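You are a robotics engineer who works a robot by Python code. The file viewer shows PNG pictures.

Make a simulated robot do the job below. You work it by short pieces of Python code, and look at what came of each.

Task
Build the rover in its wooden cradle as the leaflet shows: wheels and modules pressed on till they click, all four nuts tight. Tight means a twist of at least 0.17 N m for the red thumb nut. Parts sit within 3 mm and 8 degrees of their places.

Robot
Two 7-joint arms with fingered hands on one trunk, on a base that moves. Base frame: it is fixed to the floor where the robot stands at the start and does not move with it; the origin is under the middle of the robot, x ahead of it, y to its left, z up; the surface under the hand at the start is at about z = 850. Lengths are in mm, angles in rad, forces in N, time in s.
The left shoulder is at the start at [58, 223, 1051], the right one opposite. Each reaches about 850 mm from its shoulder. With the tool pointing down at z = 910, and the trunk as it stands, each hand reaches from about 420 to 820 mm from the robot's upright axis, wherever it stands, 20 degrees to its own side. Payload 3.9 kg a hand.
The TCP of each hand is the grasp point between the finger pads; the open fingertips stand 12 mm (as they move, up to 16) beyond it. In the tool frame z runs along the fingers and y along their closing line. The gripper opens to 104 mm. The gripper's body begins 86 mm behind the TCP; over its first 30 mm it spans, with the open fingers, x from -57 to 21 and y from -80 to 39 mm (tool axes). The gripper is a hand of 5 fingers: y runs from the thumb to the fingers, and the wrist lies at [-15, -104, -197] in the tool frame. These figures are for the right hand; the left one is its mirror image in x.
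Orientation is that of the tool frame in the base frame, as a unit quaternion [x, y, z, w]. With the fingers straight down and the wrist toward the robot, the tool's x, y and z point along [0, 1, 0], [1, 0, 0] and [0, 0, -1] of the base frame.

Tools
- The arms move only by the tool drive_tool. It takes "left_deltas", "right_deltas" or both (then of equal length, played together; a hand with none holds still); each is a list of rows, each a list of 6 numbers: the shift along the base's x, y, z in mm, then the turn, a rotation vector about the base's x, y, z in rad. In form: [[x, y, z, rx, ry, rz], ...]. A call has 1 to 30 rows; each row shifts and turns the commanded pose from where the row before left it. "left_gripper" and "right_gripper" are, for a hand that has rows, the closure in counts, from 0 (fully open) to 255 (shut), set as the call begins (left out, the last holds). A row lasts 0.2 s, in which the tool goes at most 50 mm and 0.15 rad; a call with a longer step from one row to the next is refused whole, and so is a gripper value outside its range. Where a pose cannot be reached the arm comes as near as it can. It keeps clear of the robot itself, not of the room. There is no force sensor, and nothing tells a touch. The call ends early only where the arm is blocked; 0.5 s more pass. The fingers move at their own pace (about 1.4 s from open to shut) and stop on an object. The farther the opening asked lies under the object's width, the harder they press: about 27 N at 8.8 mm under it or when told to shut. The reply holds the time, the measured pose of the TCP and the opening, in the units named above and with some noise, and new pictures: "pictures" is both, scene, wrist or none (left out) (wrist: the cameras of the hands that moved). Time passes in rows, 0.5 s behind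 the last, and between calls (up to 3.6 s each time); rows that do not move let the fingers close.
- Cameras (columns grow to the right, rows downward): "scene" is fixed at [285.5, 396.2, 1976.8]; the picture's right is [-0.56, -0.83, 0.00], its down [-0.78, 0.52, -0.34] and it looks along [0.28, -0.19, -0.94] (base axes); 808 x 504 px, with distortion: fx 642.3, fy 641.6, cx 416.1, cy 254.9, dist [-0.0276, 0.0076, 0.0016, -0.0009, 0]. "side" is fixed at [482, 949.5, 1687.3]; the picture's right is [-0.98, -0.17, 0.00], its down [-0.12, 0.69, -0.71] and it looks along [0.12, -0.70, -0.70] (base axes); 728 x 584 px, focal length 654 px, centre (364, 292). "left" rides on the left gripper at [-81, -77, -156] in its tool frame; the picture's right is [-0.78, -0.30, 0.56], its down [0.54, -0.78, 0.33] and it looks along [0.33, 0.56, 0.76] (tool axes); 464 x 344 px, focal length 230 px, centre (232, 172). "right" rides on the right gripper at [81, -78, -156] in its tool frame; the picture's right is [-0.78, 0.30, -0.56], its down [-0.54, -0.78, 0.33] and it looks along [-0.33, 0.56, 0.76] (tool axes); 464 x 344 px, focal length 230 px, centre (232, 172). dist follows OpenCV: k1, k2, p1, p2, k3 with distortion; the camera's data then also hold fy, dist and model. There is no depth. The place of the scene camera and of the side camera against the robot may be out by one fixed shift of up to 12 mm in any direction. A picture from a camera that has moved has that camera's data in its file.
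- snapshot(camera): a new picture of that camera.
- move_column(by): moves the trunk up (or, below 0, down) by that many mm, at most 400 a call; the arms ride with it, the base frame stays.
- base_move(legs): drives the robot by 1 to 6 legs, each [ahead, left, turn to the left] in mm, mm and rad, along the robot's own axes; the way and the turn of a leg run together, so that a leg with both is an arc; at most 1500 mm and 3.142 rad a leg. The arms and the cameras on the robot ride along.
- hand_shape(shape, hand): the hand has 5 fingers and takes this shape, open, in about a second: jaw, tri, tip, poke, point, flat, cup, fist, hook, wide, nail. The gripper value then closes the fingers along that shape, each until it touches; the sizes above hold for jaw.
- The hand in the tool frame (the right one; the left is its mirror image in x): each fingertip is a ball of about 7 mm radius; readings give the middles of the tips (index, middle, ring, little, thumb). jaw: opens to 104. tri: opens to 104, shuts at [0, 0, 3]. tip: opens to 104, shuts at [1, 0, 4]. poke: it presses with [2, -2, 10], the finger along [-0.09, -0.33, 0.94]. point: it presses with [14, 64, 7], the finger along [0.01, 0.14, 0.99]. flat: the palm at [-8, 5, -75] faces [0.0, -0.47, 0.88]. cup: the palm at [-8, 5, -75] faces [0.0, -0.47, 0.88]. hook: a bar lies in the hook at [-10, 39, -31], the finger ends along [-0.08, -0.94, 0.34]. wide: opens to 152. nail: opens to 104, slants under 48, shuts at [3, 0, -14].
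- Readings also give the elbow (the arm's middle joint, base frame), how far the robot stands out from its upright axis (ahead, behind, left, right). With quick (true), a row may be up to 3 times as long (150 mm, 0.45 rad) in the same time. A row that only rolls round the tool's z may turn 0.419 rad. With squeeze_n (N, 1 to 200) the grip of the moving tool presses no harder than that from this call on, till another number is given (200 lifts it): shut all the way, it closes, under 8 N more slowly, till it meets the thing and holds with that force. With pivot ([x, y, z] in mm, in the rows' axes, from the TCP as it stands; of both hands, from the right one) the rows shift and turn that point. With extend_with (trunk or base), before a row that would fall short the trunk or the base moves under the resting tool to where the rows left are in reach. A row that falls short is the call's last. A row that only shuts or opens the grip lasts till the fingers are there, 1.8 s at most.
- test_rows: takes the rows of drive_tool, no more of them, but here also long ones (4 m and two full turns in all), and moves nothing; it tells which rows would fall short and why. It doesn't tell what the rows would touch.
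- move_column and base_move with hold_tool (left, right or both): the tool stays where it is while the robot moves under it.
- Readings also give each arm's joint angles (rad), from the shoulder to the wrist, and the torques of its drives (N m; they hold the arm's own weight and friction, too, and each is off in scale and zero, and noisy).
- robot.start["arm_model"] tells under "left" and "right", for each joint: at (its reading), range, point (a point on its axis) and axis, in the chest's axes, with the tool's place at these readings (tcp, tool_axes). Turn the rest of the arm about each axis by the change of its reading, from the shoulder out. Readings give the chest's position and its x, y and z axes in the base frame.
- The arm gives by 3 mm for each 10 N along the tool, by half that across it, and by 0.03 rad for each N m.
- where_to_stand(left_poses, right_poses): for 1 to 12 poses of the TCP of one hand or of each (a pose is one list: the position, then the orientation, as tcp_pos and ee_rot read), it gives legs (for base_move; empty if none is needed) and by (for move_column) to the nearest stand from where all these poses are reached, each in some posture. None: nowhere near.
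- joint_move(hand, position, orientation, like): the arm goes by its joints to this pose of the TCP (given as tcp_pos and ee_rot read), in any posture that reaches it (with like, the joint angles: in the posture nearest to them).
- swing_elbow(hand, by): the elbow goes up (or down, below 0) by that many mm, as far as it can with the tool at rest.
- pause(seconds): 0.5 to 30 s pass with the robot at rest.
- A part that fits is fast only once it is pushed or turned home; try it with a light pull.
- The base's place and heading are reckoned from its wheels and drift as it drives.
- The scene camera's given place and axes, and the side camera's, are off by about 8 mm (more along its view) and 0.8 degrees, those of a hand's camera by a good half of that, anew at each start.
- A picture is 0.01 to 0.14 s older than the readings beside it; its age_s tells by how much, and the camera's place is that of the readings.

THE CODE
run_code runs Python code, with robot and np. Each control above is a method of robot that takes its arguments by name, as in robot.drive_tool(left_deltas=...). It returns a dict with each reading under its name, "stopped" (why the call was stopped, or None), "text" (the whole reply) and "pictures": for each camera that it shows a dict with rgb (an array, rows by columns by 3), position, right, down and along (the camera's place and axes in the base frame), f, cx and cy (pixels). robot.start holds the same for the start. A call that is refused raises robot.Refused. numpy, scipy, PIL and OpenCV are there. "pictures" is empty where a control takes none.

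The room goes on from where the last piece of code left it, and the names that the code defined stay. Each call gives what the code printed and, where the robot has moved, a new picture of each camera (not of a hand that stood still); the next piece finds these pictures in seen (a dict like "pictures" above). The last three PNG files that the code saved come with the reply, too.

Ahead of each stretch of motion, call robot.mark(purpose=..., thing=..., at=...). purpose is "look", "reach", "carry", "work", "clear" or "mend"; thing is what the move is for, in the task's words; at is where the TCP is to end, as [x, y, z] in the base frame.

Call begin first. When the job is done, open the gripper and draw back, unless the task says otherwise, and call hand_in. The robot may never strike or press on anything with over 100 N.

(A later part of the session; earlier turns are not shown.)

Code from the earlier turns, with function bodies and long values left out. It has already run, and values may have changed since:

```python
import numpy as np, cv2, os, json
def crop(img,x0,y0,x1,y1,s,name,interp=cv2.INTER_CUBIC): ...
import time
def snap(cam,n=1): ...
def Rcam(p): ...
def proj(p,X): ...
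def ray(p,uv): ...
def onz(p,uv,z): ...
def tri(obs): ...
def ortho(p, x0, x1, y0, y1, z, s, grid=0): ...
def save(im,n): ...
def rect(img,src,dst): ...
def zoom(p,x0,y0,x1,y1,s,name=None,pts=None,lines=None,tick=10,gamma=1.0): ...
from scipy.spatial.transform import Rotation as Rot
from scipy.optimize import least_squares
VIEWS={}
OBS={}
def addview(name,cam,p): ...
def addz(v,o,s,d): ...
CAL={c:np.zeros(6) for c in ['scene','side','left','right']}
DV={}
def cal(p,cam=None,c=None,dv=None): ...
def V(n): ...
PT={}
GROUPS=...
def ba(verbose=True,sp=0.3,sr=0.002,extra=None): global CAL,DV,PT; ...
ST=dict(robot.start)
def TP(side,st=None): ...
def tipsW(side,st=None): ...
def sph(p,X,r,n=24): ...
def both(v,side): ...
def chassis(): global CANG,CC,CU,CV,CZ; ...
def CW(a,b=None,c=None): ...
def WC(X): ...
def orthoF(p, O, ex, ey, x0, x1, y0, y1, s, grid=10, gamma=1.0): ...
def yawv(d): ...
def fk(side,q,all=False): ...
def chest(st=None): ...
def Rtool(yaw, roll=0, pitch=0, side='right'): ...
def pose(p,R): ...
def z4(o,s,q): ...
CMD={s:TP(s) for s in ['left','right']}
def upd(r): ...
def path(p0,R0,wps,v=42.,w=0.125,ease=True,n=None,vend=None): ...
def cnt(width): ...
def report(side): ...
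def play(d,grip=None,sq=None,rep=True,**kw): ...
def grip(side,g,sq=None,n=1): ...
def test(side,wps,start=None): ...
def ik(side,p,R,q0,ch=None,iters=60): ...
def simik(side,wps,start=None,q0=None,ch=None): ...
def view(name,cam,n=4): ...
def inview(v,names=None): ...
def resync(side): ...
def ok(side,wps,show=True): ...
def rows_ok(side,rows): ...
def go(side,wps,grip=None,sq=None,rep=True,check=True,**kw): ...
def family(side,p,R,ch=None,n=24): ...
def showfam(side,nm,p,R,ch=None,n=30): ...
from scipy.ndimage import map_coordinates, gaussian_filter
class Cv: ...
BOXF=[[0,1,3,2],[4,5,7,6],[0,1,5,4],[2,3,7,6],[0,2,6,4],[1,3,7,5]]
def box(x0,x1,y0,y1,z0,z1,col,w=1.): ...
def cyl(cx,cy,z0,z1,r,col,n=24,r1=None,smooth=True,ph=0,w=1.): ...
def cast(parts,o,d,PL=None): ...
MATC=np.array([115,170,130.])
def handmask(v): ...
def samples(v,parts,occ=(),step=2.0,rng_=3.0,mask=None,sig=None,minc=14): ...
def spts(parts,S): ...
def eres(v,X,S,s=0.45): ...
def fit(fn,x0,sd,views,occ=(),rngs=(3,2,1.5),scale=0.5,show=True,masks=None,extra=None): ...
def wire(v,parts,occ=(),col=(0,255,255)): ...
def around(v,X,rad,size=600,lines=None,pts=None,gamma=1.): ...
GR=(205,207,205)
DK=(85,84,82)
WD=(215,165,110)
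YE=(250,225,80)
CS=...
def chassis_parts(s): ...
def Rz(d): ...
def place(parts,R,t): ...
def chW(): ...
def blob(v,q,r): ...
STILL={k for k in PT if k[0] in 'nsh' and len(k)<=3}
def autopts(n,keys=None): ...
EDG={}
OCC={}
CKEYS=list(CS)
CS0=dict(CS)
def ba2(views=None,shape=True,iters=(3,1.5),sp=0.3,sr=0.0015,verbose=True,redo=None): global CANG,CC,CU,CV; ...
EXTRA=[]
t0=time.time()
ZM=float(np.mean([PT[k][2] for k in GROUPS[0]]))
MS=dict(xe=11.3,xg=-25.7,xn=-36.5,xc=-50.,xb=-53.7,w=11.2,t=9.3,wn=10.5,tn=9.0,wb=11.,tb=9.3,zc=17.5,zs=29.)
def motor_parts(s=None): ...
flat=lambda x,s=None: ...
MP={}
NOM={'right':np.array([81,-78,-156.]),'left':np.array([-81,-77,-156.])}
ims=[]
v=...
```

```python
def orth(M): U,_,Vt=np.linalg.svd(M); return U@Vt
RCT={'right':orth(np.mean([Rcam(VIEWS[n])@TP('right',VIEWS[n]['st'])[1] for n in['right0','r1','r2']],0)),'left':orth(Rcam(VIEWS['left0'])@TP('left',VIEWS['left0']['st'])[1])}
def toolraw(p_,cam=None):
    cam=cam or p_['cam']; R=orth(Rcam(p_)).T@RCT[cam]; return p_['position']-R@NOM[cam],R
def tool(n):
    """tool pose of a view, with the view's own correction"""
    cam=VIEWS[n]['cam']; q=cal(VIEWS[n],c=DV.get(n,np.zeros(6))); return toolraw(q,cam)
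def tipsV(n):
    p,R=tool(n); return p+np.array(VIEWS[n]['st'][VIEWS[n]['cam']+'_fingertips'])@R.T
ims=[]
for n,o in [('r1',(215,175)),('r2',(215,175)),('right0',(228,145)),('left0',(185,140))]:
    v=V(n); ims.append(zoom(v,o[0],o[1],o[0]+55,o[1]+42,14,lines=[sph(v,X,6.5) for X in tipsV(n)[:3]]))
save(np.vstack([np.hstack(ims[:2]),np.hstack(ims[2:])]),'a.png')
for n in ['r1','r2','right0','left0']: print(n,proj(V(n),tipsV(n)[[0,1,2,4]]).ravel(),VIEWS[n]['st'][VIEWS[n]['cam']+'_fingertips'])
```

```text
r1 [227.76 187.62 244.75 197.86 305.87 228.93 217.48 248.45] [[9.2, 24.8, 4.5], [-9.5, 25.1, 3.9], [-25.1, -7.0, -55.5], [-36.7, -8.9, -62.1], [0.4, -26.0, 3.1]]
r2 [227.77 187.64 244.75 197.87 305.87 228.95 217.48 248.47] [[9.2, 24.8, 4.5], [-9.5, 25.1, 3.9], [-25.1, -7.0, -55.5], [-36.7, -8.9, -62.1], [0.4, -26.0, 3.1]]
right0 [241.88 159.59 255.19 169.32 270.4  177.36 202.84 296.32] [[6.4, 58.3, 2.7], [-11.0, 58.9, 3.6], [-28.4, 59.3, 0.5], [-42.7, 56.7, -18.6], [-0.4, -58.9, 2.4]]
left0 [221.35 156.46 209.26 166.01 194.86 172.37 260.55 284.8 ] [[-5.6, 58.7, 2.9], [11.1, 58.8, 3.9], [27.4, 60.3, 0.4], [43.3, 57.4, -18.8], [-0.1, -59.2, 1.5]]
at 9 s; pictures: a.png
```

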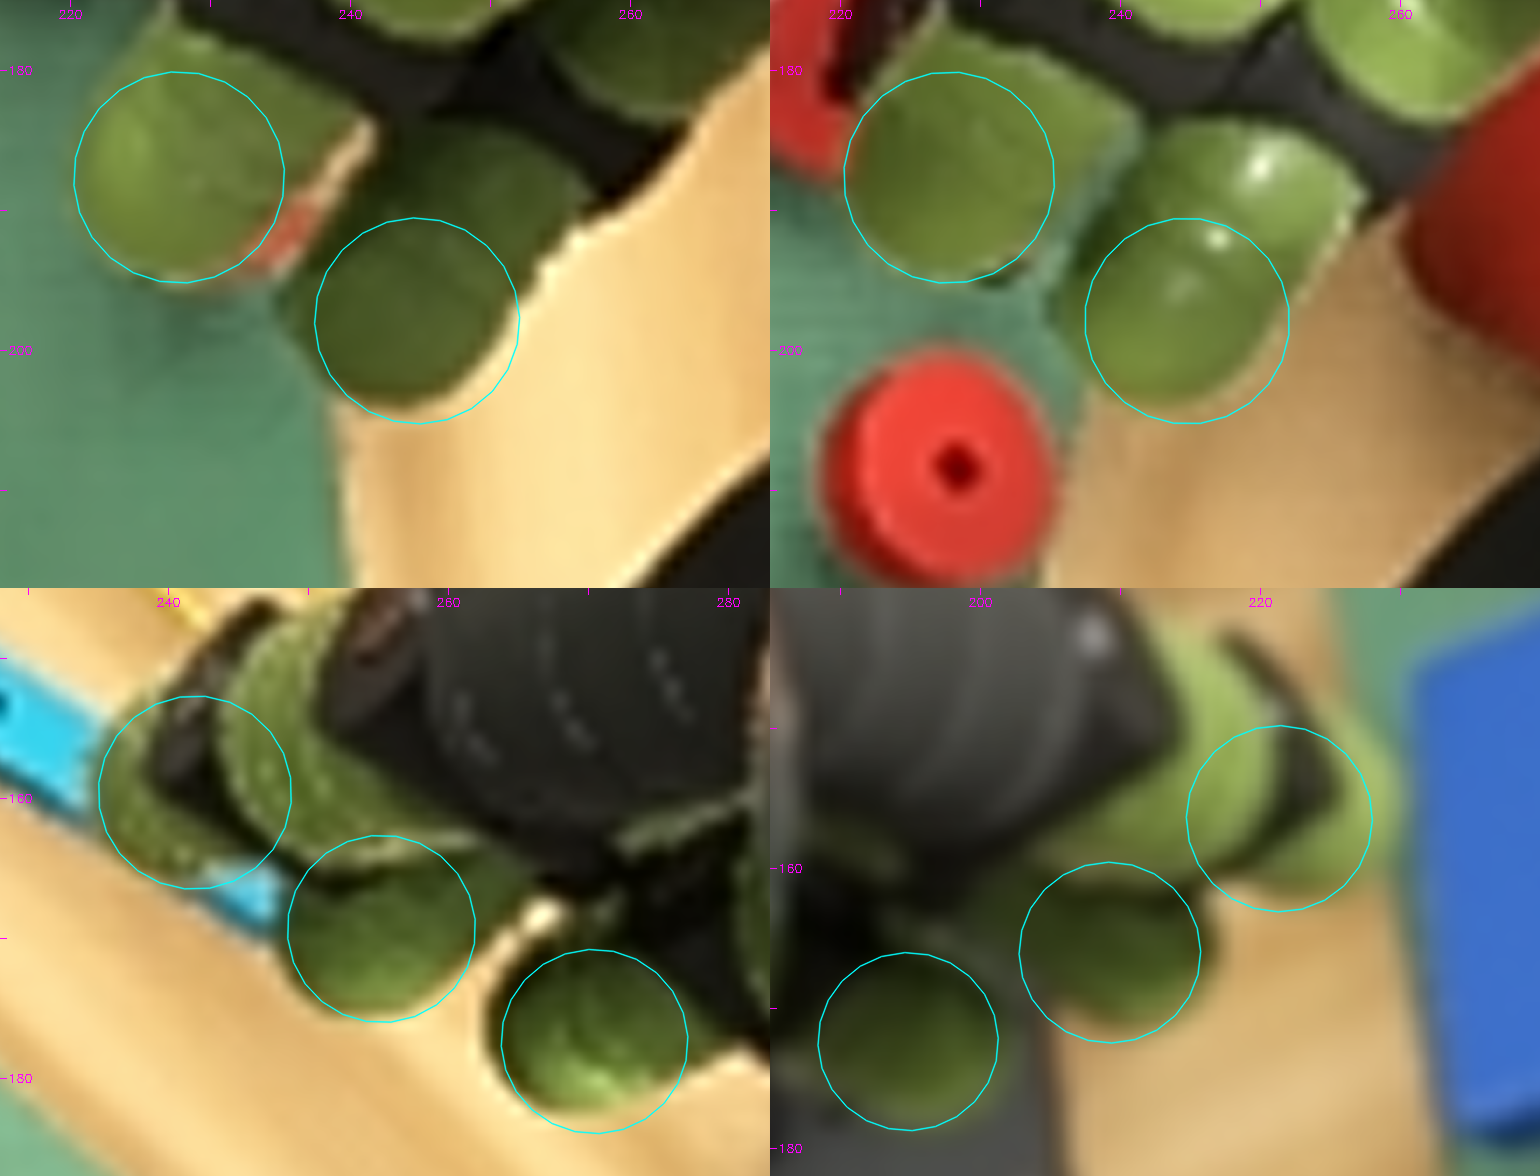

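```python
def tipextra(add,cams,idx,op,oc):
    for n,i,uv in [('r2',0,(227.6,187.2)),('r2',1,(243.0,196.5)),('right0',0,(241.3,158.6)),('right0',1,(254.3,168.4)),('right0',2,(269.4,176.0)),('left0',0,(222.8,155.2)),('left0',1,(210.5,164.9)),('left0',2,(195.6,171.8))]:
        p_=VIEWS[n]; cam=p_['cam']; p,R=toolraw(p_); X=p+R@np.array(p_['st'][cam+'_fingertips'][i]); st=np.array([1e-2]*3+[1e-5]*3)
        e=proj(cal(p_),X)[0]-uv; J=np.stack([(proj(cal(p_,c=CAL[cam]+st*np.eye(6)[j]),X)[0]-uv-e)/st[j] for j in range(6)],1)
        k=cams.index(cam); add(J/1.5,e/1.5,list(range(6*k,6*k+6)))
def zprior(add,cams,idx,op,oc): add(np.array([[1/3.]]),np.array([(PT['matFL'][2]-856)/3.]),[op+3*idx['matFL']+2])
EXTRA=[tipextra,zprior]; ba2(iters=(1.5,)); ZM=float(np.mean([PT[k][2] for k in GROUPS[0]]))
MP['m3']=fit(flat,MP['m3'],[2,2,3],[V(n) for n in ['r2','right0','scene0','side0']])
DOFF=np.array([1.5,1.1,-1.3])
def now(side):
    p_=robot.snapshot(camera=side)['pictures'][side]; return toolraw(p_,side)
def resync(side): CMD[side]=now(side)
def ypr(R,side='right'):
    y=R[:,1]; yaw=np.degrees(np.arctan2(y[1],y[0])); return np.round(np.r_[yaw,np.degrees(Rot.from_matrix(Rtool(yaw).T@R).as_rotvec())[:2]],2)
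def report(side):
    p,R=now(side); pc,Rc=CMD[side]
    print(f"{side} t={ST['time_s']} at",p,'err',p-pc,'rot err',np.degrees(Rot.from_matrix(R@Rc.T).as_rotvec()),'read-cam',np.array(ST[side+'_tcp_pos'])-p,'w',ST[side+'_width'],'stop',ST['stopped'])
print(now('right')[0],tool('r2')[0])
CMD['right']=(now('right')[0],CMD['right'][1])
sh3=np.r_[MP['m3'][:2],ZM]; y3=MP['m3'][2]-90; s3v=yawv(y3); R3=Rtool(y3)
TH=np.array(ST['right_fingertips'][4])
def tcp_for(pt,R,local): return np.array(pt)-R@np.array(local)
start=tcp_for(sh3-14.5*s3v+[0,0,32],R3,TH)
go('right',[(start+[0,0,25],R3),(start,R3,2)],v=35)
v=view('r3','right'); print(autopts('r3'))
save(np.hstack([around(v,sh3+[10,0,20],55,750,lines=wire(v,flat(MP['m3']))+[sph(v,X,7) for X in tipsV('r3')[[0,1,4]]]),around(cal(snap('side'),'side'),sh3+[10,0,30],60,750)]),'a.png')
```

```text
left [-1.96  3.31 -4.66] [-0.1   0.3  -0.07] sd [0.91 0.87 1.19] [0.16 0.14 0.13]
right [ 0.82 -0.85  3.99] [0.11 0.04 0.17] sd [0.6  0.64 1.05] [0.12 0.09 0.12]
scene0 [663, 0.14, ['m2']] 
side0 [570, 0.23, ['m1']] 
left0 [677, 0.38, ['m1']] (array([ 0.02, -0.  , -0.03]), array([ 0.01,  0.04, -0.  ]))
right0 [719, 0.14, ['m3']] (array([0.08, 0.05, 0.01]), array([-0.  , -0.01, -0.03]))
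r1 [943, 0.2, []] (array([ 0.1 , -0.47, -0.  ]), array([ 0.1 , -0.01,  0.05]))
r2 [841, 0.15, []] (array([-0.25,  0.33,  0.02]), array([-0.07, -0.  , -0.01]))
chassis [561.25 118.16 884.74] -9.153326691948825 sd [0.63 0.52 1.12 0.15] mat z 858.7466431868133
{'pa': 51.94, 'pb': 99.71, 'ai': 29.06, 'ao': 48.59, 'tw': 3.05, 'kb': 6.54, 'be': 73.15, 'h': 8.68, 'ht': 14.99, 'ba': 22.43, 'bb': 45.28, 'sa': 36.75, 'sb': 87.65, 'sh': 38.24, 'b1': 36.25, 'b2': 54.64, 'b3': 69.04, 'b4': 48.18, 'sr': 2.08, 'hb': 7.63}
fit [606.85 -50.08 164.51] sd [0.18 0.18 0.52] [(134, 0.47), (72, 0.3), (91, 0.41), (86, 0.31)]
[ 602.74  -35.69 1000.83] [ 602.71  -36.21 1000.53]
right t=10.8 at [610.18 -39.23 894.13] err [-0.13 -0.13  0.28] rot err [ 0.06 -0.21  0.1 ] read-cam [ 0.12 -1.07  0.27] w 37.0 stop None
['hFL', 'hFR', 'n1', 'n3', 's4']
at 11 s; pictures: scene, right, side, a.png
```

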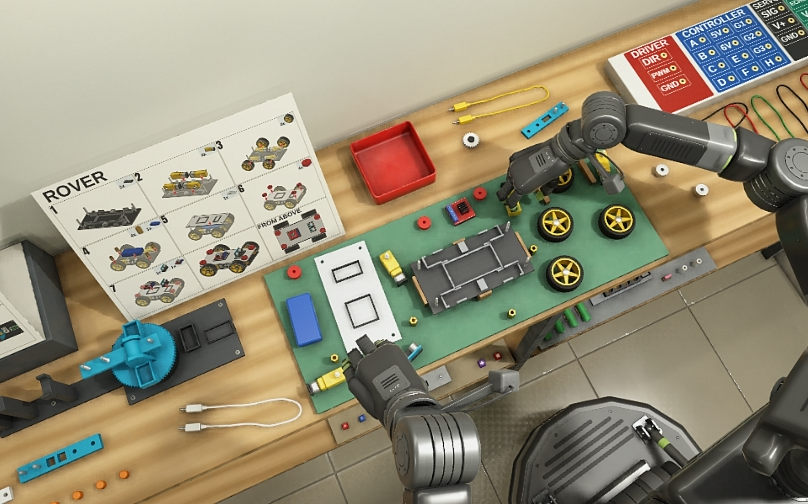

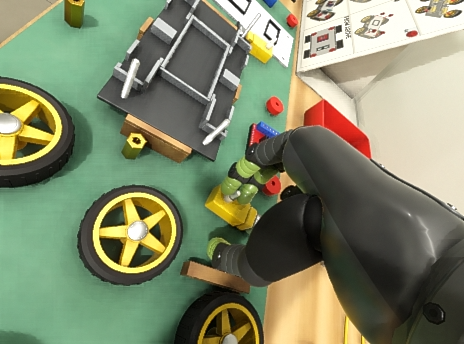

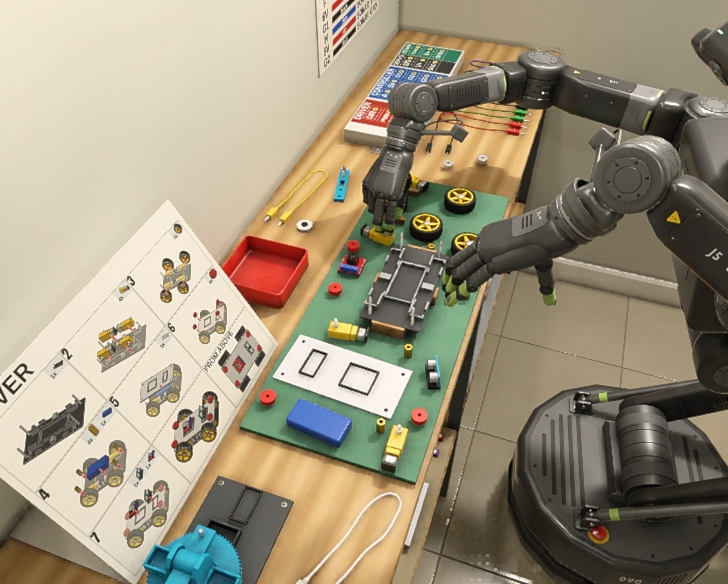

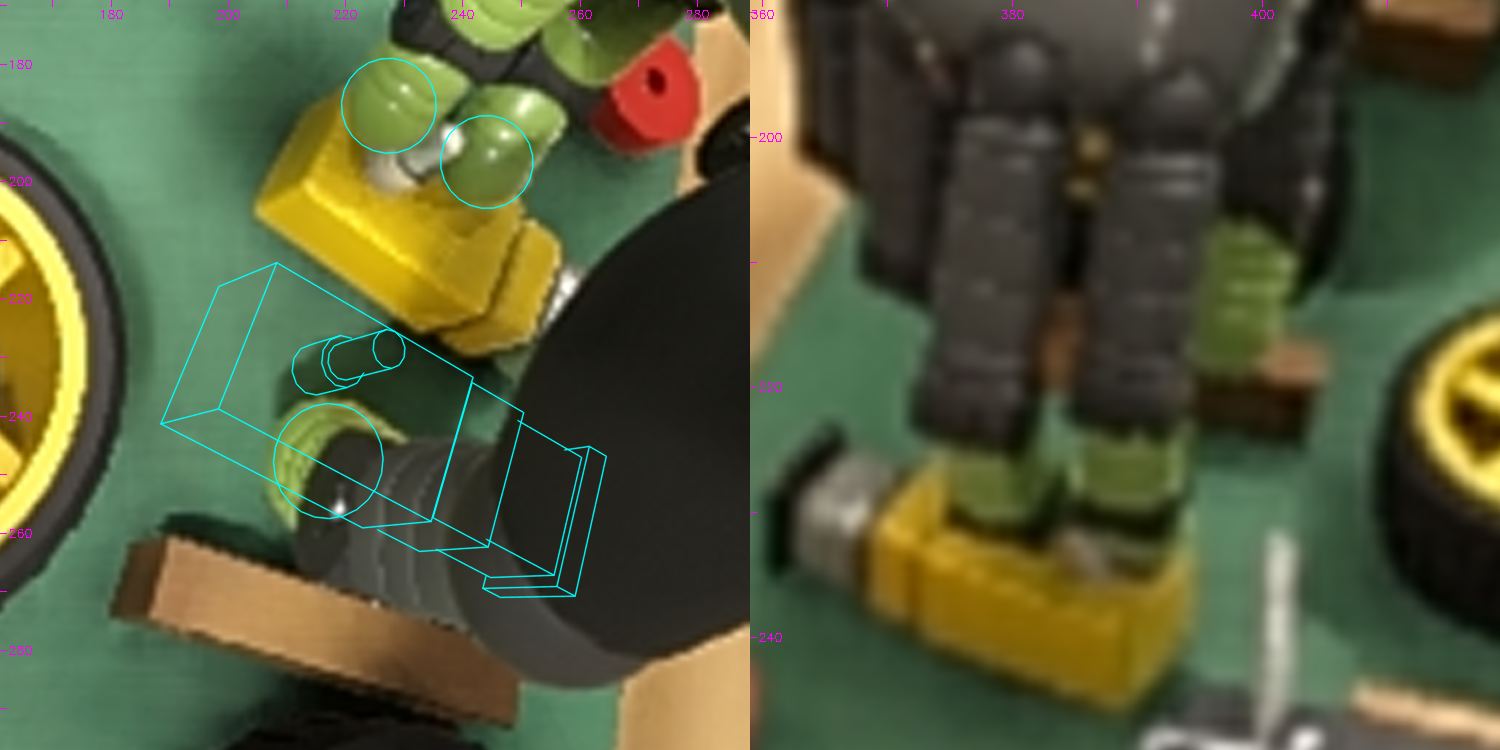

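```python
print(ST['right_fingertips'],ST['chest position'],ST['right_joint angles'],ST['trunk travel left (down, up)'],ST['robot x, y, heading'])
ba2(iters=(2,),redo=['r3'],shape=False)
v=V('r3'); sv=cal(snap('side',3),'side'); sv['cam']='side'
def m6(x,s=None): return place(motor_parts(s),Rz(x[3])@Rot.from_euler('yx',[x[5],x[4]],degrees=True).as_matrix(),x[:3])
print(onz(v,z4(proj(v,sh3+[10,0,20])[0],1,(0,0))[None],ZM))
c=proj(v,sh3+[10,0,20])[0]; r_=int(55*v['f']/((sh3+[10,0,20]-v['position'])@v['along'])); o=np.array([int(c[0]-r_),int(c[1]-r_)]); s_=750/(2*r_)
print('bottom corner',onz(v,z4(o,s_,(256,208)),ZM),'top corner',onz(v,z4(o,s_,(303,178)),ZM+18.6),'shaft base',onz(v,z4(o,s_,(390,168)),ZM+18.6))
a=zoom(v,195,160,285,245,8.5,gamma=0.8); b=zoom(sv,350,205,420,271,10.93,gamma=0.8); save(np.hstack([a[:720],b[:720]]),'a.png')
```

```text
[[9.2, 24.8, 4.5], [-8.6, 25.0, 3.1], [-25.1, -7.0, -55.5], [-36.7, -8.9, -62.1], [0.4, -26.0, 3.1]] [20.7, 1.1, 1056.4] [1.772, 0.429, -1.485, 1.197, 1.906, -1.117, -0.595] [-175.0, 216.0] [-1.5, 0.1, 0.001]
left [-1.97  3.28 -4.32] [-0.1   0.34 -0.07] sd [0.89 0.84 1.13] [0.16 0.13 0.13]
right [ 0.95 -1.1   3.98] [0.03 0.05 0.19] sd [0.57 0.54 0.98] [0.1  0.08 0.12]
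scene0 [663, 0.13, ['m2']] 
side0 [570, 0.22, ['m1']] 
left0 [677, 0.38, ['m1']] (array([ 0.04, -0.  , -0.02]), array([ 0.01,  0.05, -0.  ]))
right0 [719, 0.14, ['m3']] (array([0.06, 0.04, 0.03]), array([ 0.01, -0.01, -0.06]))
r1 [943, 0.21, []] (array([ 0.03, -0.32, -0.06]), array([ 0.12, -0.04,  0.02]))
r2 [841, 0.16, []] (array([-0.35,  0.45, -0.06]), array([-0.05, -0.04, -0.04]))
r3 [978, 0.26, []] (array([ 0.23, -0.24,  0.13]), array([-0.06,  0.09,  0.09]))
chassis [561.19 117.94 884.52] -9.168487963456478 sd [0.53 0.48 0.9  0.15] mat z 858.4119067278677
[[629.11 -45.35 858.75]]
bottom corner [[603.26 -22.55 858.75]] top corner [[601.4  -22.77 877.35]] shaft base [[616.33 -17.2  877.35]]
at 11 s; pictures: a.png
```

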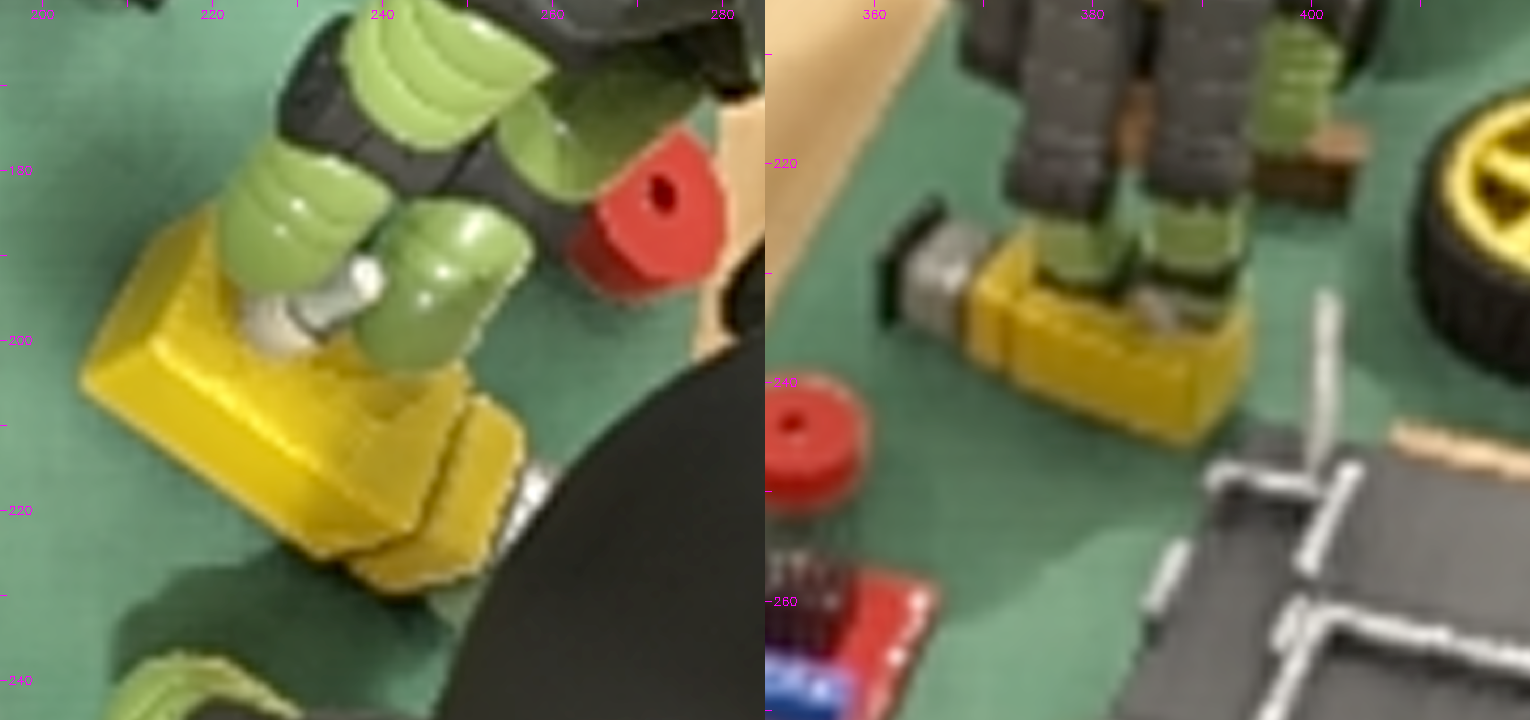

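```python
ZM=float(np.mean([PT[k][2] for k in GROUPS[0]]))
def tipocc(n):
    T=tipsV(n); p,R=tool(n); out=[]
    for i in(0,1,4): out.append(cyl(0,0,-30,6,7.5,(120,150,60),12,w=0).tf(R,T[i]))
    return out
x=fit(m6,[615.5,-15.5,ZM+9.3,157,0,0],[3,3,2,6,4,3],[v,sv],occ=tipocc('r3')+chW(),rngs=(4,3,2,1.5))
a=zoom(v,195,160,285,245,8.5,gamma=0.8,lines=wire(v,m6(x))); b=zoom(sv,350,205,420,271,10.93,gamma=0.8,lines=wire(sv,m6(x))+[(sph(sv,X,7),(255,0,255)) for X in tipsV('r3')[[0,1,4]]]); save(np.hstack([a[:720],b[:720]]),'a.png')
print(ZM,tipsV('r3')[[0,1,4]])
```

```text
fit [616.13 -17.43 867.81 159.75   0.01  -1.32] sd [0.47 0.34 0.63 1.12 1.14 1.13] [(58, 0.11), (50, 0.43)]
858.4119067278677 [[608.39 -12.74 889.87]
 [625.59 -17.32 891.34]
 [603.27 -64.05 891.17]]
at 11 s; pictures: a.png
```

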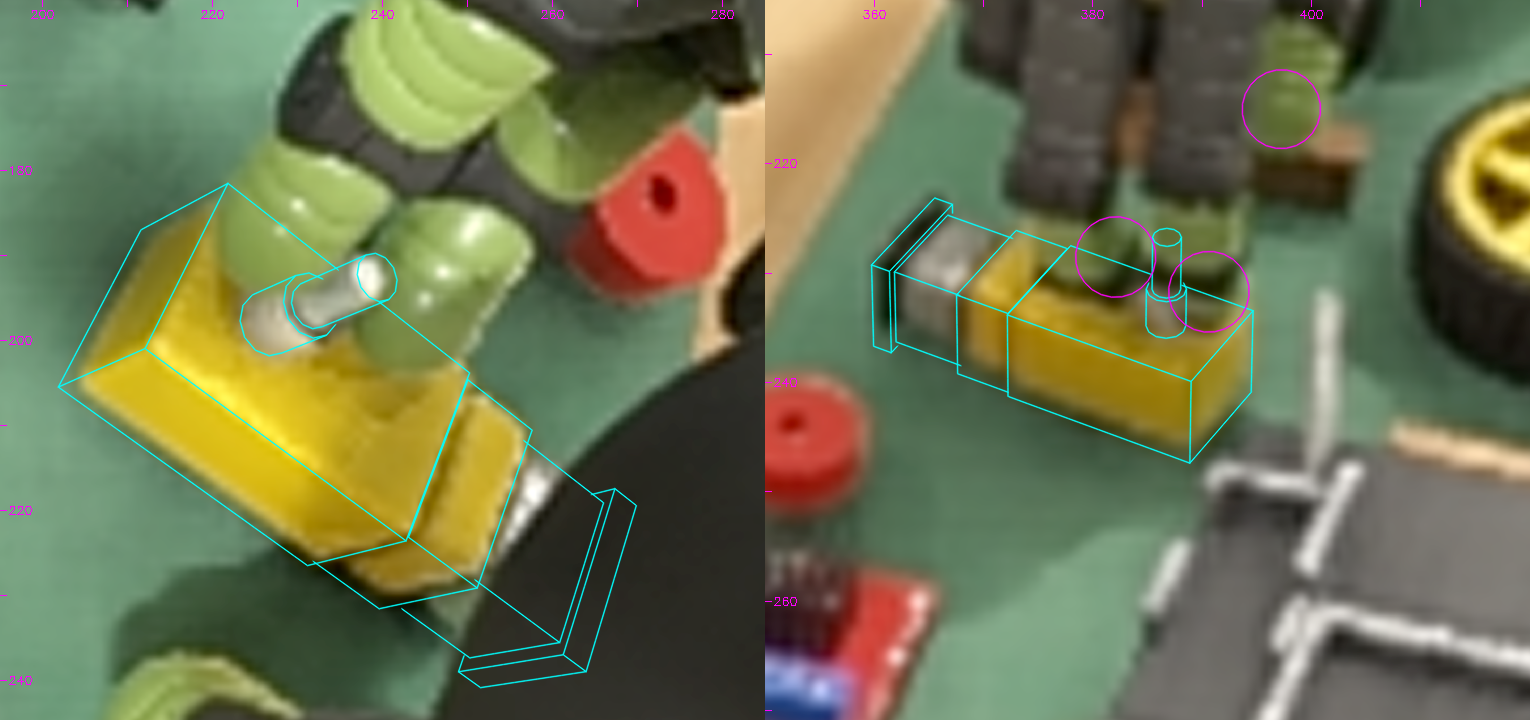

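```python
MP['m3']=np.array([x[0],x[1],x[3]])
sv3=yawv(x[3]+90); p0,R0=CMD['right']
rad=np.hypot(13.6,32.2); a0=np.arctan2(-13.6,32.2); wps=[]
for ph in np.radians([12,24,36,48,60]):
    wps.append((p0+sv3*rad*(np.sin(a0+ph)-np.sin(a0))+[0,0,rad*(np.cos(a0+ph)-np.cos(a0))],R0))
robot.mark(purpose="work",thing="first motor, rolled onto its narrow side",at=wps[-1][0].round().tolist())
go('right',wps,v=5)
v=view('r4','right'); c=np.array([x[0],x[1],ZM+10])+20*sv3-20*yawv(x[3])
save(np.hstack([around(v,c,55,750),around(cal(snap('side'),'side'),c,60,750)]),'a.png')
```

```text
right t=13.0 at [597.78 -72.53 889.26] err [-0.52 -0.89 -0.26] rot err [-0.05 -0.18  0.1 ] read-cam [ 0.32 -0.87 -0.26] w 36.9 stop None
at 13 s; pictures: scene, right, side, a.png
```

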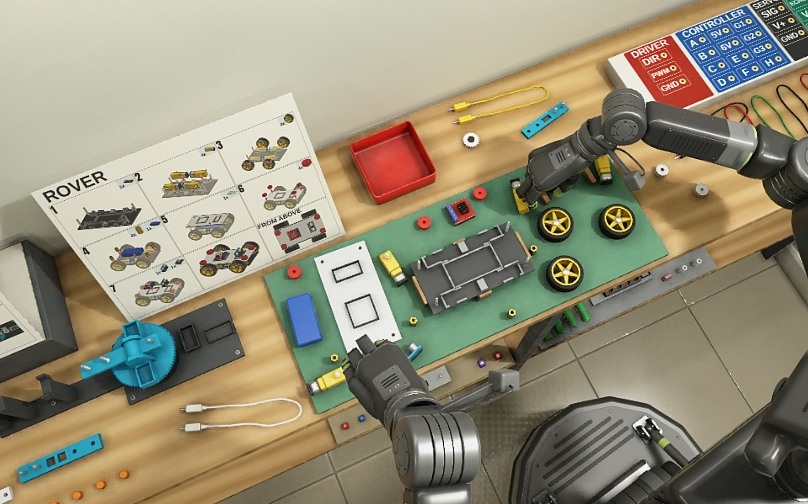

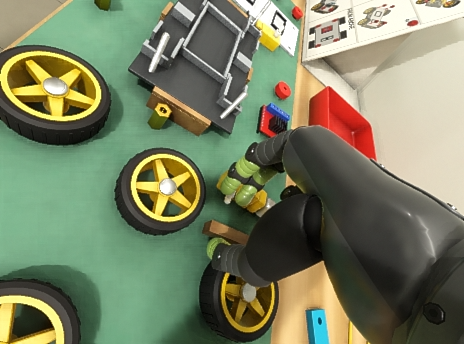

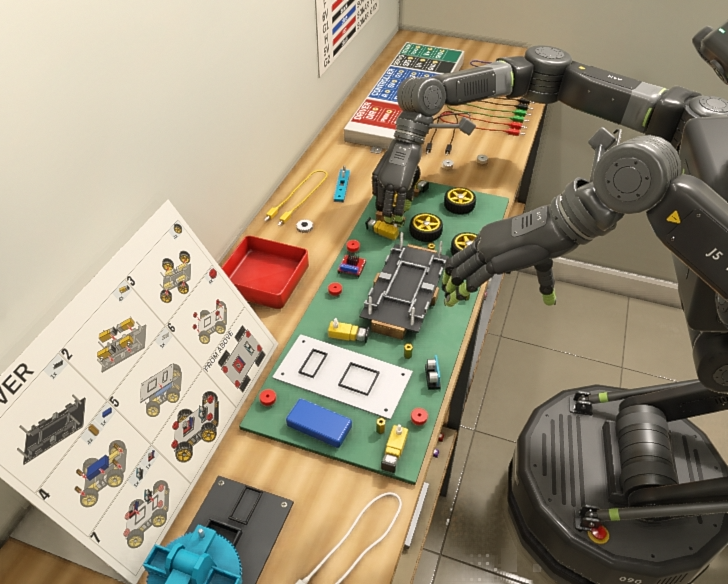

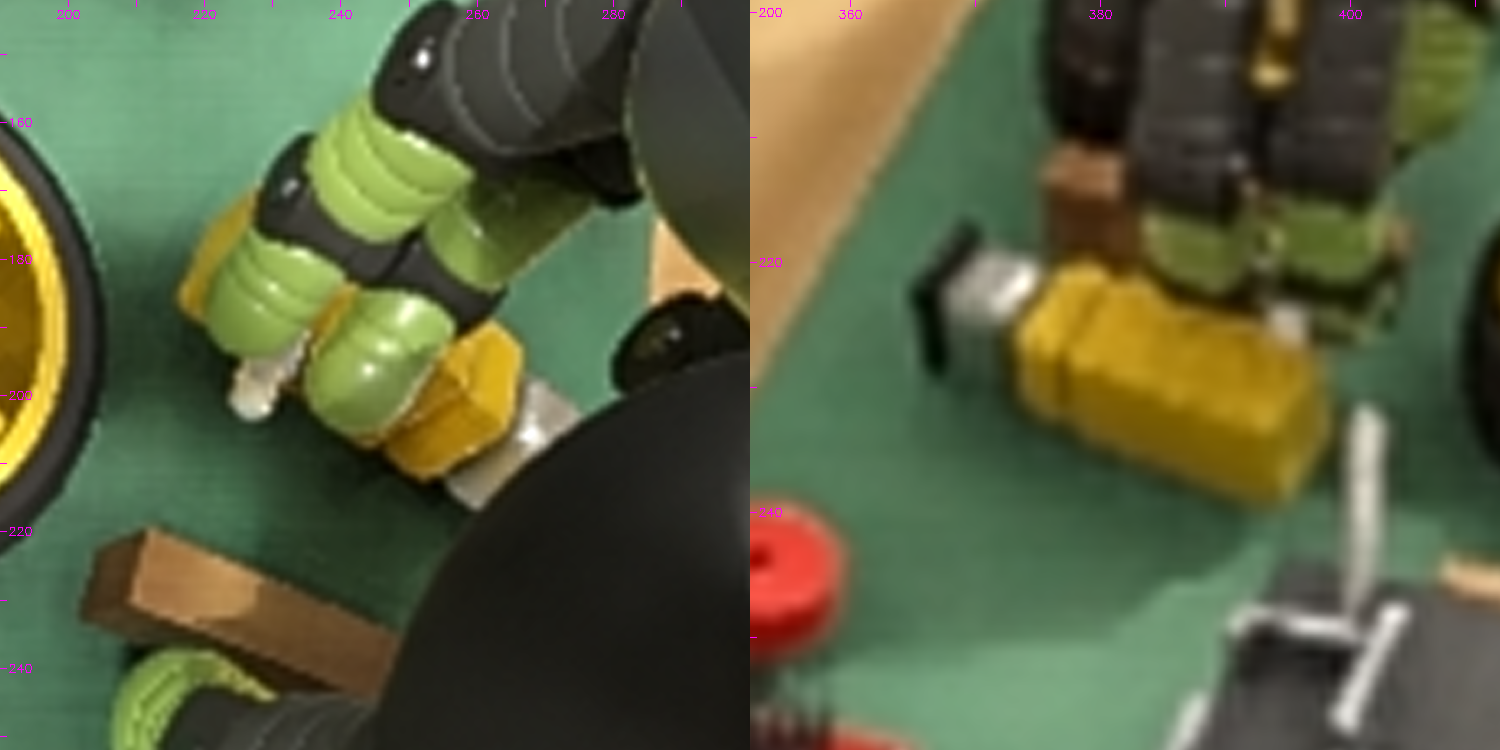

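```python
sv=cal(snap('side',3),'side'); sv['cam']='side'; cv_=cal(snap('scene',3),'scene'); cv_['cam']='scene'
def tilted(x):  # x,y of the pivot edge at the shaft, yaw, tilt toward +y of the motor (deg)
    R=Rz(x[2])@Rot.from_euler('x',-x[3],degrees=True).as_matrix(); return place(motor_parts(),R,np.array([x[0],x[1],ZM-0.5])-R@[0,11.2,-9.3])
best=[]
pv=np.r_[MP['m3'][:2],0]+11.2*sv3
for t0_ in(35,45):
    xx=fit(tilted,[*(pv[:2]+sv3[:2]*(3 if t0_==45 else 7)),165,t0_],[4,4,6,10],[v,sv,cv_],occ=tipocc('r4')+chW(),rngs=(4,3,2,1.5))
print(pv,ST['right_fingertips'])
save(np.hstack([around(v,c,45,520,lines=wire(v,tilted(xx))),around(sv,c,45,520,lines=wire(sv,tilted(xx))),around(cv_,c,45,520,lines=wire(cv_,tilted(xx)))]),'a.png')
```

```text
fit [607.15 -39.85 153.86   9.94] sd [0.45 0.92 1.67 1.85] [(11, 0.39), (55, 0.84), (47, 0.38)]
fit [610.62 -29.72 155.07  57.75] sd [0.51 0.92 1.18 2.01] [(13, 0.54), (43, 0.53), (47, 0.57)]
[612.25 -27.94   0.  ] [[9.2, 24.8, 4.5], [-8.3, 23.8, 4.7], [-25.1, -7.0, -55.5], [-36.7, -8.9, -62.1], [0.4, -26.0, 3.1]]
at 13 s; pictures: a.png
```

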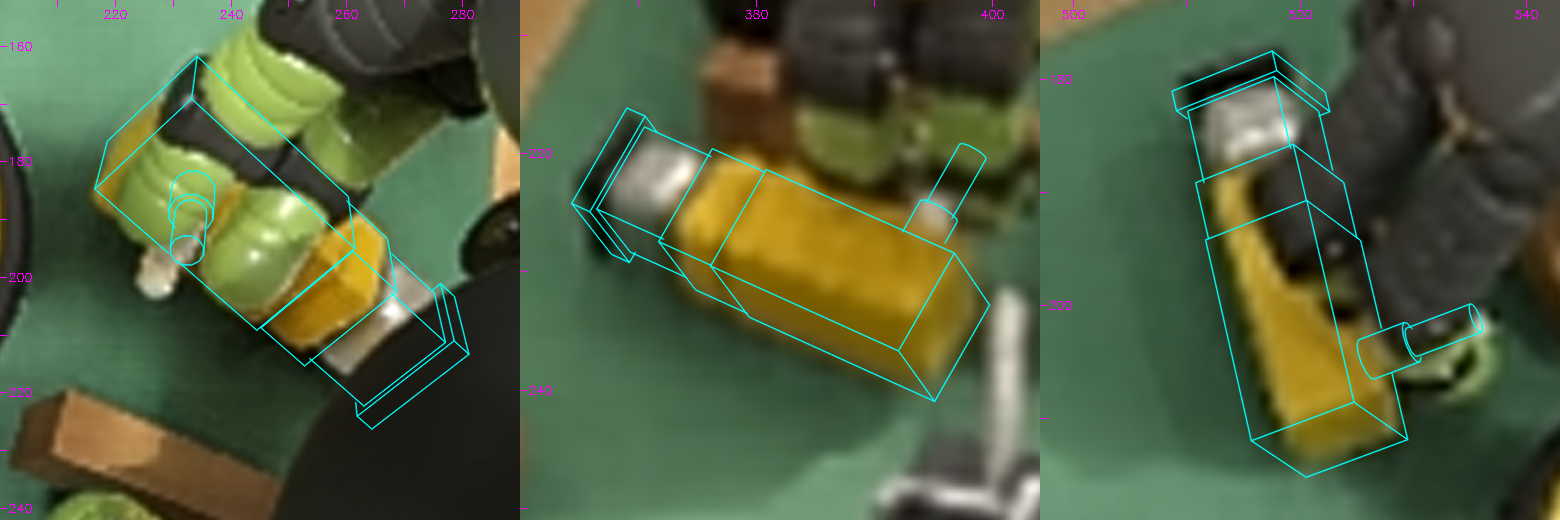

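```python
def R6(x): return Rz(x[3])@Rot.from_euler('y',x[4],degrees=True).as_matrix()@Rot.from_euler('x',-x[5],degrees=True).as_matrix()
def m6(x,s=None): return place(motor_parts(s),R6(x),x[:3])
def ex(x): return (proj(v,x[:3]+R6(x)@[0,0,28])[0]-[226.7,200.0])/0.5
for t0_ in (60,72,85):
    R_=R6([0,0,0,158,0,t0_]); c0=np.r_[pv[:2],ZM]+2*sv3-R_@[0,11.2,-9.3]
    xx=fit(m6,[*c0,158,0,t0_],[4,4,2,6,3,10],[v,sv,cv_],occ=tipocc('r4')+chW(),rngs=(3,3,2,1.5),extra=ex)
    if t0_==72: xb=xx
save(np.hstack([around(v,c,45,520,lines=wire(v,m6(xb))),around(sv,c,45,520,lines=wire(sv,m6(xb))),around(cv_,c,45,520,lines=wire(cv_,m6(xb)))]),'a.png')
T=tipsV('r4'); print('tips in motor frame',(T[[0,1,4]]-xb[:3])@R6(xb))
```

```text
fit [609.56 -32.4  872.53 155.41  -1.47  72.36] sd [0.42 0.4  0.53 0.88 1.34 1.48] [(20, 0.36), (61, 0.41), (60, 0.44)]
fit [609.47 -32.5  872.49 155.47  -1.4   72.07] sd [0.4  0.37 0.51 0.87 1.32 1.37] [(19, 0.28), (61, 0.43), (61, 0.45)]
fit [609.55 -32.5  872.35 155.43  -1.3   72.07] sd [0.4  0.38 0.52 0.87 1.33 1.41] [(20, 0.32), (61, 0.4), (61, 0.46)]
tips in motor frame [[  7.32  -5.86  21.08]
 [-10.12  -6.68  19.46]
 [ -9.4    7.4   68.03]]
at 13 s; pictures: a.png
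```

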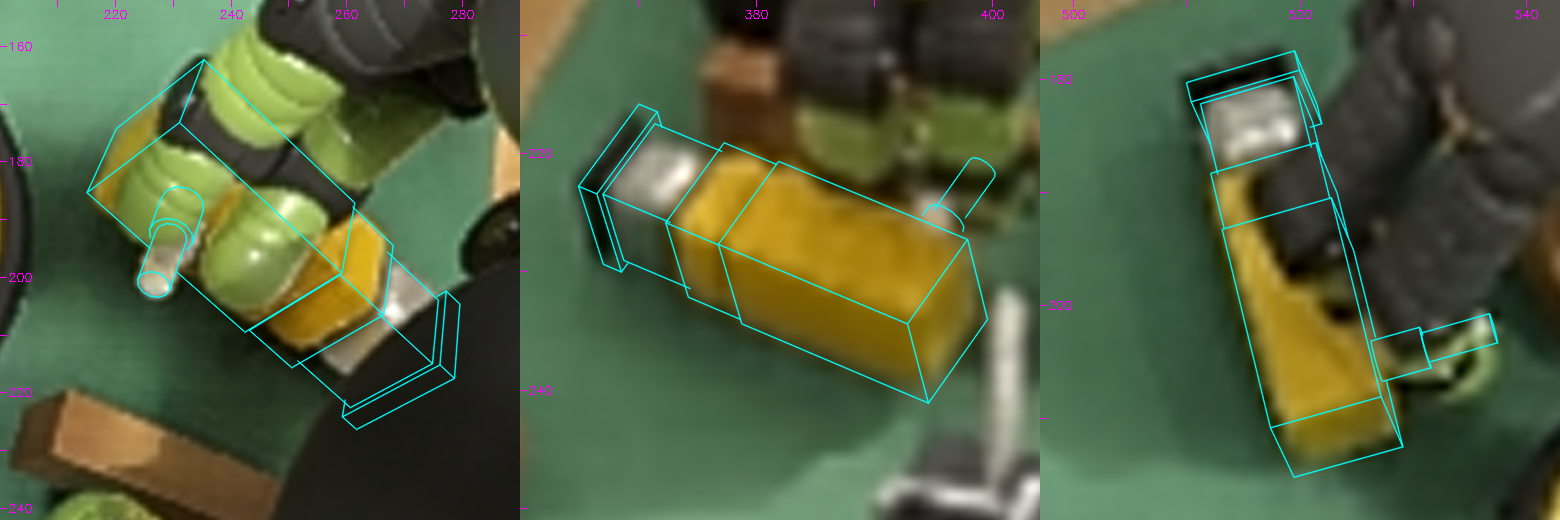

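```python
p0,R0=CMD['right']; s_=yawv(245.4); G=np.array([630.6,-46.3,ZM+41]); Rg=Rtool(65.4)
robot.mark(purpose="reach",thing="first motor",at=[631,-46,881])
go('right',[(p0+7*s_+[0,0,1.5],R0,2),(p0+8*s_+[0,0,11],R0,2),(G,Rg,3)],v=14)
v=view('r5','right'); sv=cal(snap('side',2),'side'); sv['cam']='side'
def upR(yaw,hand): # hand=+1: shaft at e+90 (ccw)
    return Rz(yaw)@Rot.from_euler('x',-90*hand,degrees=True).as_matrix()
def upright(hand,s=None): return lambda x:place(motor_parts(s),upR(x[2],hand),[x[0],x[1],ZM+(s or MS)['w']])
xx=fit(upright(1),[607.9,-35.9,155.4],[3,3,5],[v,sv],occ=tipocc('r5')+chW(),rngs=(4,3,2,1.5))
c=G-[0,0,30]
save(np.hstack([around(v,c,50,750,lines=wire(v,upright(1)(xx))),around(sv,c,50,750,lines=wire(sv,upright(1)(xx)))]),'a.png'); print(ST['right_fingertips'])
```

```text
right t=15.3 at [629.77 -48.08 897.43] err [-0.83 -1.78 -1.98] rot err [ 0.12  0.24 -0.  ] read-cam [-1.07 -1.52  1.37] w 37.9 stop None
fit [608.41 -36.46 158.82] sd [0.18 0.12 0.46] [(130, 0.24), (48, 0.37)]
[[9.2, 24.8, 4.5], [-9.0, 26.5, 4.8], [-25.1, -7.0, -55.5], [-36.7, -8.9, -62.1], [0.4, -26.0, 3.1]]
at 15 s; pictures: scene, right, side, a.png
```

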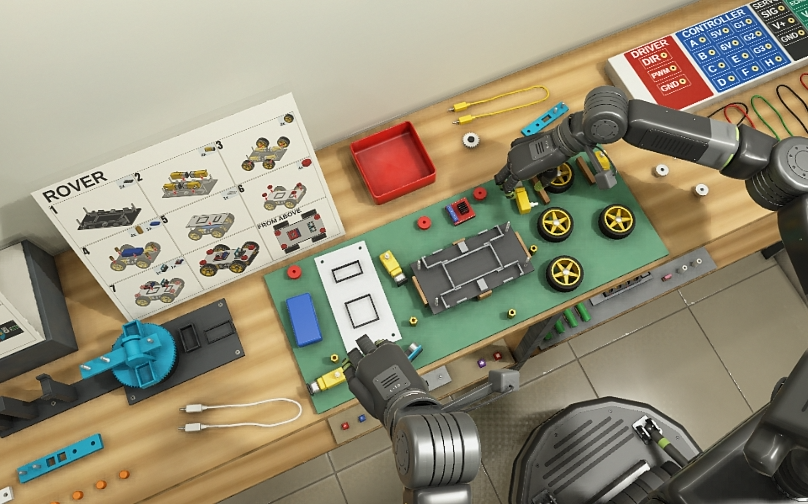

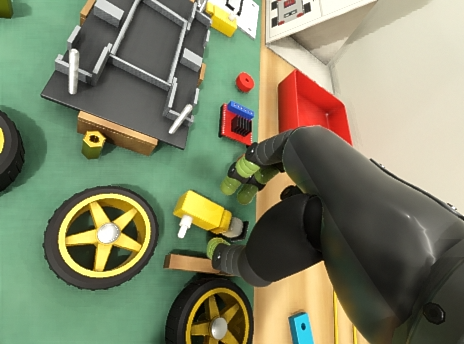

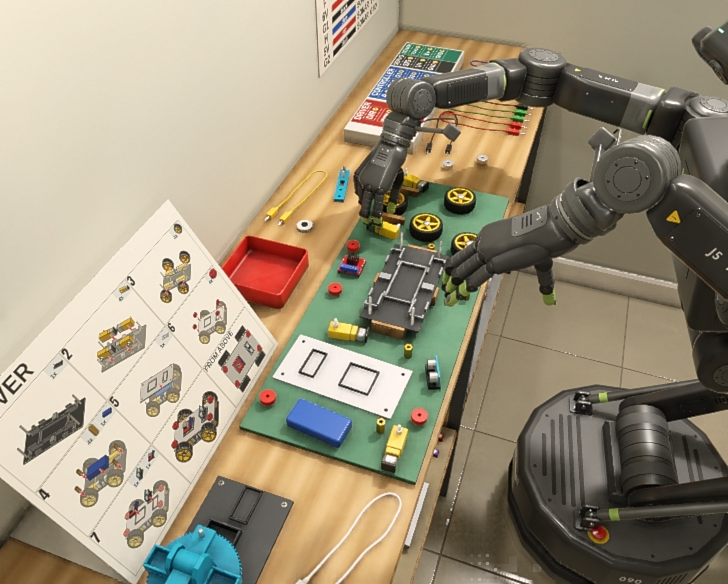

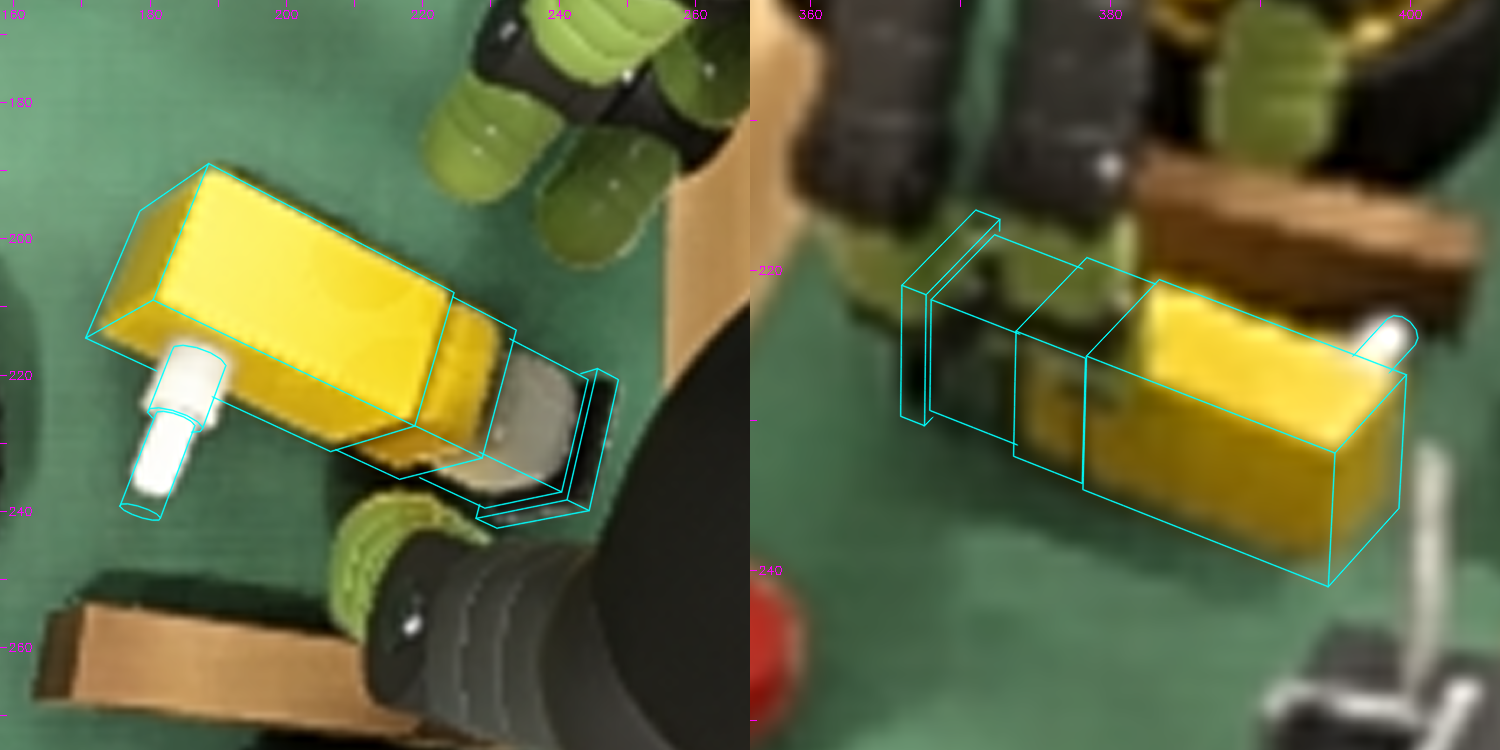

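```python
for n in ['r4','r5']: print(autopts(n))
ba2(iters=(2,1.5),redo=['r4','r5'],shape=False); ZM=float(np.mean([PT[k][2] for k in GROUPS[0]]))
MK=list(MS); v=V('r5')
def multifit(items,x0,sd,rngs=(2,1.5,1.5),scale=0.5):
    # items: (fn,view,occ)
    x0=np.array(x0,float); sd=np.array(sd,float); x=x0.copy(); free=sd>0
    for rg in rngs:
        SS=[samples(v,fn(x),occ,rng_=rg) for fn,v,occ in items]
        def f(y):
            xx=x0.copy(); xx[free]+=y*sd[free]
            return np.concatenate([scale*eres(v,spts(fn(xx),S),S) for (fn,v,o),S in zip(items,SS) if S and len(S['K'])]+[y])
        s=least_squares(f,(x-x0)[free]/sd[free],method='lm',max_nfev=400); x[free]=x0[free]+s.x*sd[free]
    out=np.zeros(len(x)); out[free]=np.sqrt(np.diag(np.linalg.inv(s.jac.T@s.jac)))*sd[free]
    return x,out
nk=len(MK); shp=lambda x:dict(zip(MK,x[:nk]))
def F(i): return lambda x:[p.tf(np.eye(3),[0,0,x[nk]]) for p in flat(x[nk+1+3*i:nk+4+3*i],shp(x))]
def U(i): return lambda x:[p.tf(np.eye(3),[0,0,x[nk]]) for p in upright(1,shp(x))(x[nk+1+3*i:nk+4+3*i])]
items=[(F(0),V(n),()) for n in['r2','right0','scene0','side0']]+[(F(1),V(n),chW()) for n in['r2','r1','r3','r5','right0','left0','scene0','side0']]+[(U(2),v,tipocc('r5')),(U(2),sv,tipocc('r5'))]
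x,sd_=multifit(items,list(MS.values())+[0,606.8,-50.1,164.5,*MP['m2'],*xx],[1]*nk+[2]+[2,2,2]*3)
print({k:(round(a,2),round(b,2)) for k,a,b in zip(MK,x,sd_)},x[nk:],sd_[nk:])
save(np.hstack([around(v,c,40,750,lines=wire(v,U(2)(x))),around(V('r2'),[627,-55,870],40,750,lines=wire(V('r2'),F(0)(x)))]),'a.png')
```

```text
['hFR', 'n1', 'n3', 's4']
['hFR', 'n3', 's4']
left [-1.97  3.38 -4.4 ] [-0.09  0.36 -0.04] sd [0.88 0.84 1.11] [0.15 0.13 0.13]
right [ 0.9  -1.12  3.44] [-0.    0.08  0.23] sd [0.55 0.5  0.95] [0.09 0.07 0.11]
scene0 [663, 0.14, ['m2']] 
side0 [570, 0.2, ['m1']] 
left0 [677, 0.38, ['m1']] (array([ 0.05,  0.01, -0.02]), array([ 0.01,  0.05, -0.  ]))
right0 [719, 0.16, ['m3']] (array([0.03, 0.07, 0.08]), array([-0.01, -0.02, -0.09]))
r1 [943, 0.2, []] (array([-0.07, -0.33,  0.06]), array([ 0.1 , -0.08, -0.01]))
r2 [841, 0.17, []] (array([-0.45,  0.41,  0.06]), array([-0.06, -0.09, -0.06]))
r3 [978, 0.26, []] (array([ 0.07, -0.24,  0.3 ]), array([-0.07,  0.04,  0.06]))
r4 [835, 0.25, []] (array([ 0.28,  0.08, -0.02]), array([0.01, 0.12, 0.07]))
r5 [985, 0.25, []] (array([ 0.12, -0.05, -0.46]), array([0.04, 0.03, 0.04]))
chassis [560.91 117.82 884.39] -9.186020086668465 sd [0.5  0.46 0.89 0.14] mat z 858.2178582212815
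{'xe': (np.float64(11.21), np.float64(0.23)), 'xg': (np.float64(-26.09), np.float64(0.71)), 'xn': (np.float64(-37.77), np.float64(0.33)), 'xc': (np.float64(-49.51), np.float64(0.32)), 'xb': (np.float64(-53.47), np.float64(0.31)), 'w': (np.float64(11.08), np.float64(0.1)), 't': (np.float64(9.27), np.float64(0.1)), 'wn': (np.float64(9.63), np.float64(0.22)), 'tn': (np.float64(9.1), np.float64(0.28)), 'wb': (np.float64(10.46), np.float64(0.39)), 'tb': (np.float64(8.94), np.float64(0.43)), 'zc': (np.float64(17.36), np.float64(0.53)), 'zs': (np.float64(27.69), np.float64(0.41))} [  0.83 606.11 -50.45 164.04 662.33 233.17  -1.76 608.21 -36.51 158.91] [0.22 0.24 0.17 0.48 0.22 0.18 0.48 0.26 0.15 0.5 ]
at 15 s; pictures: a.png
```

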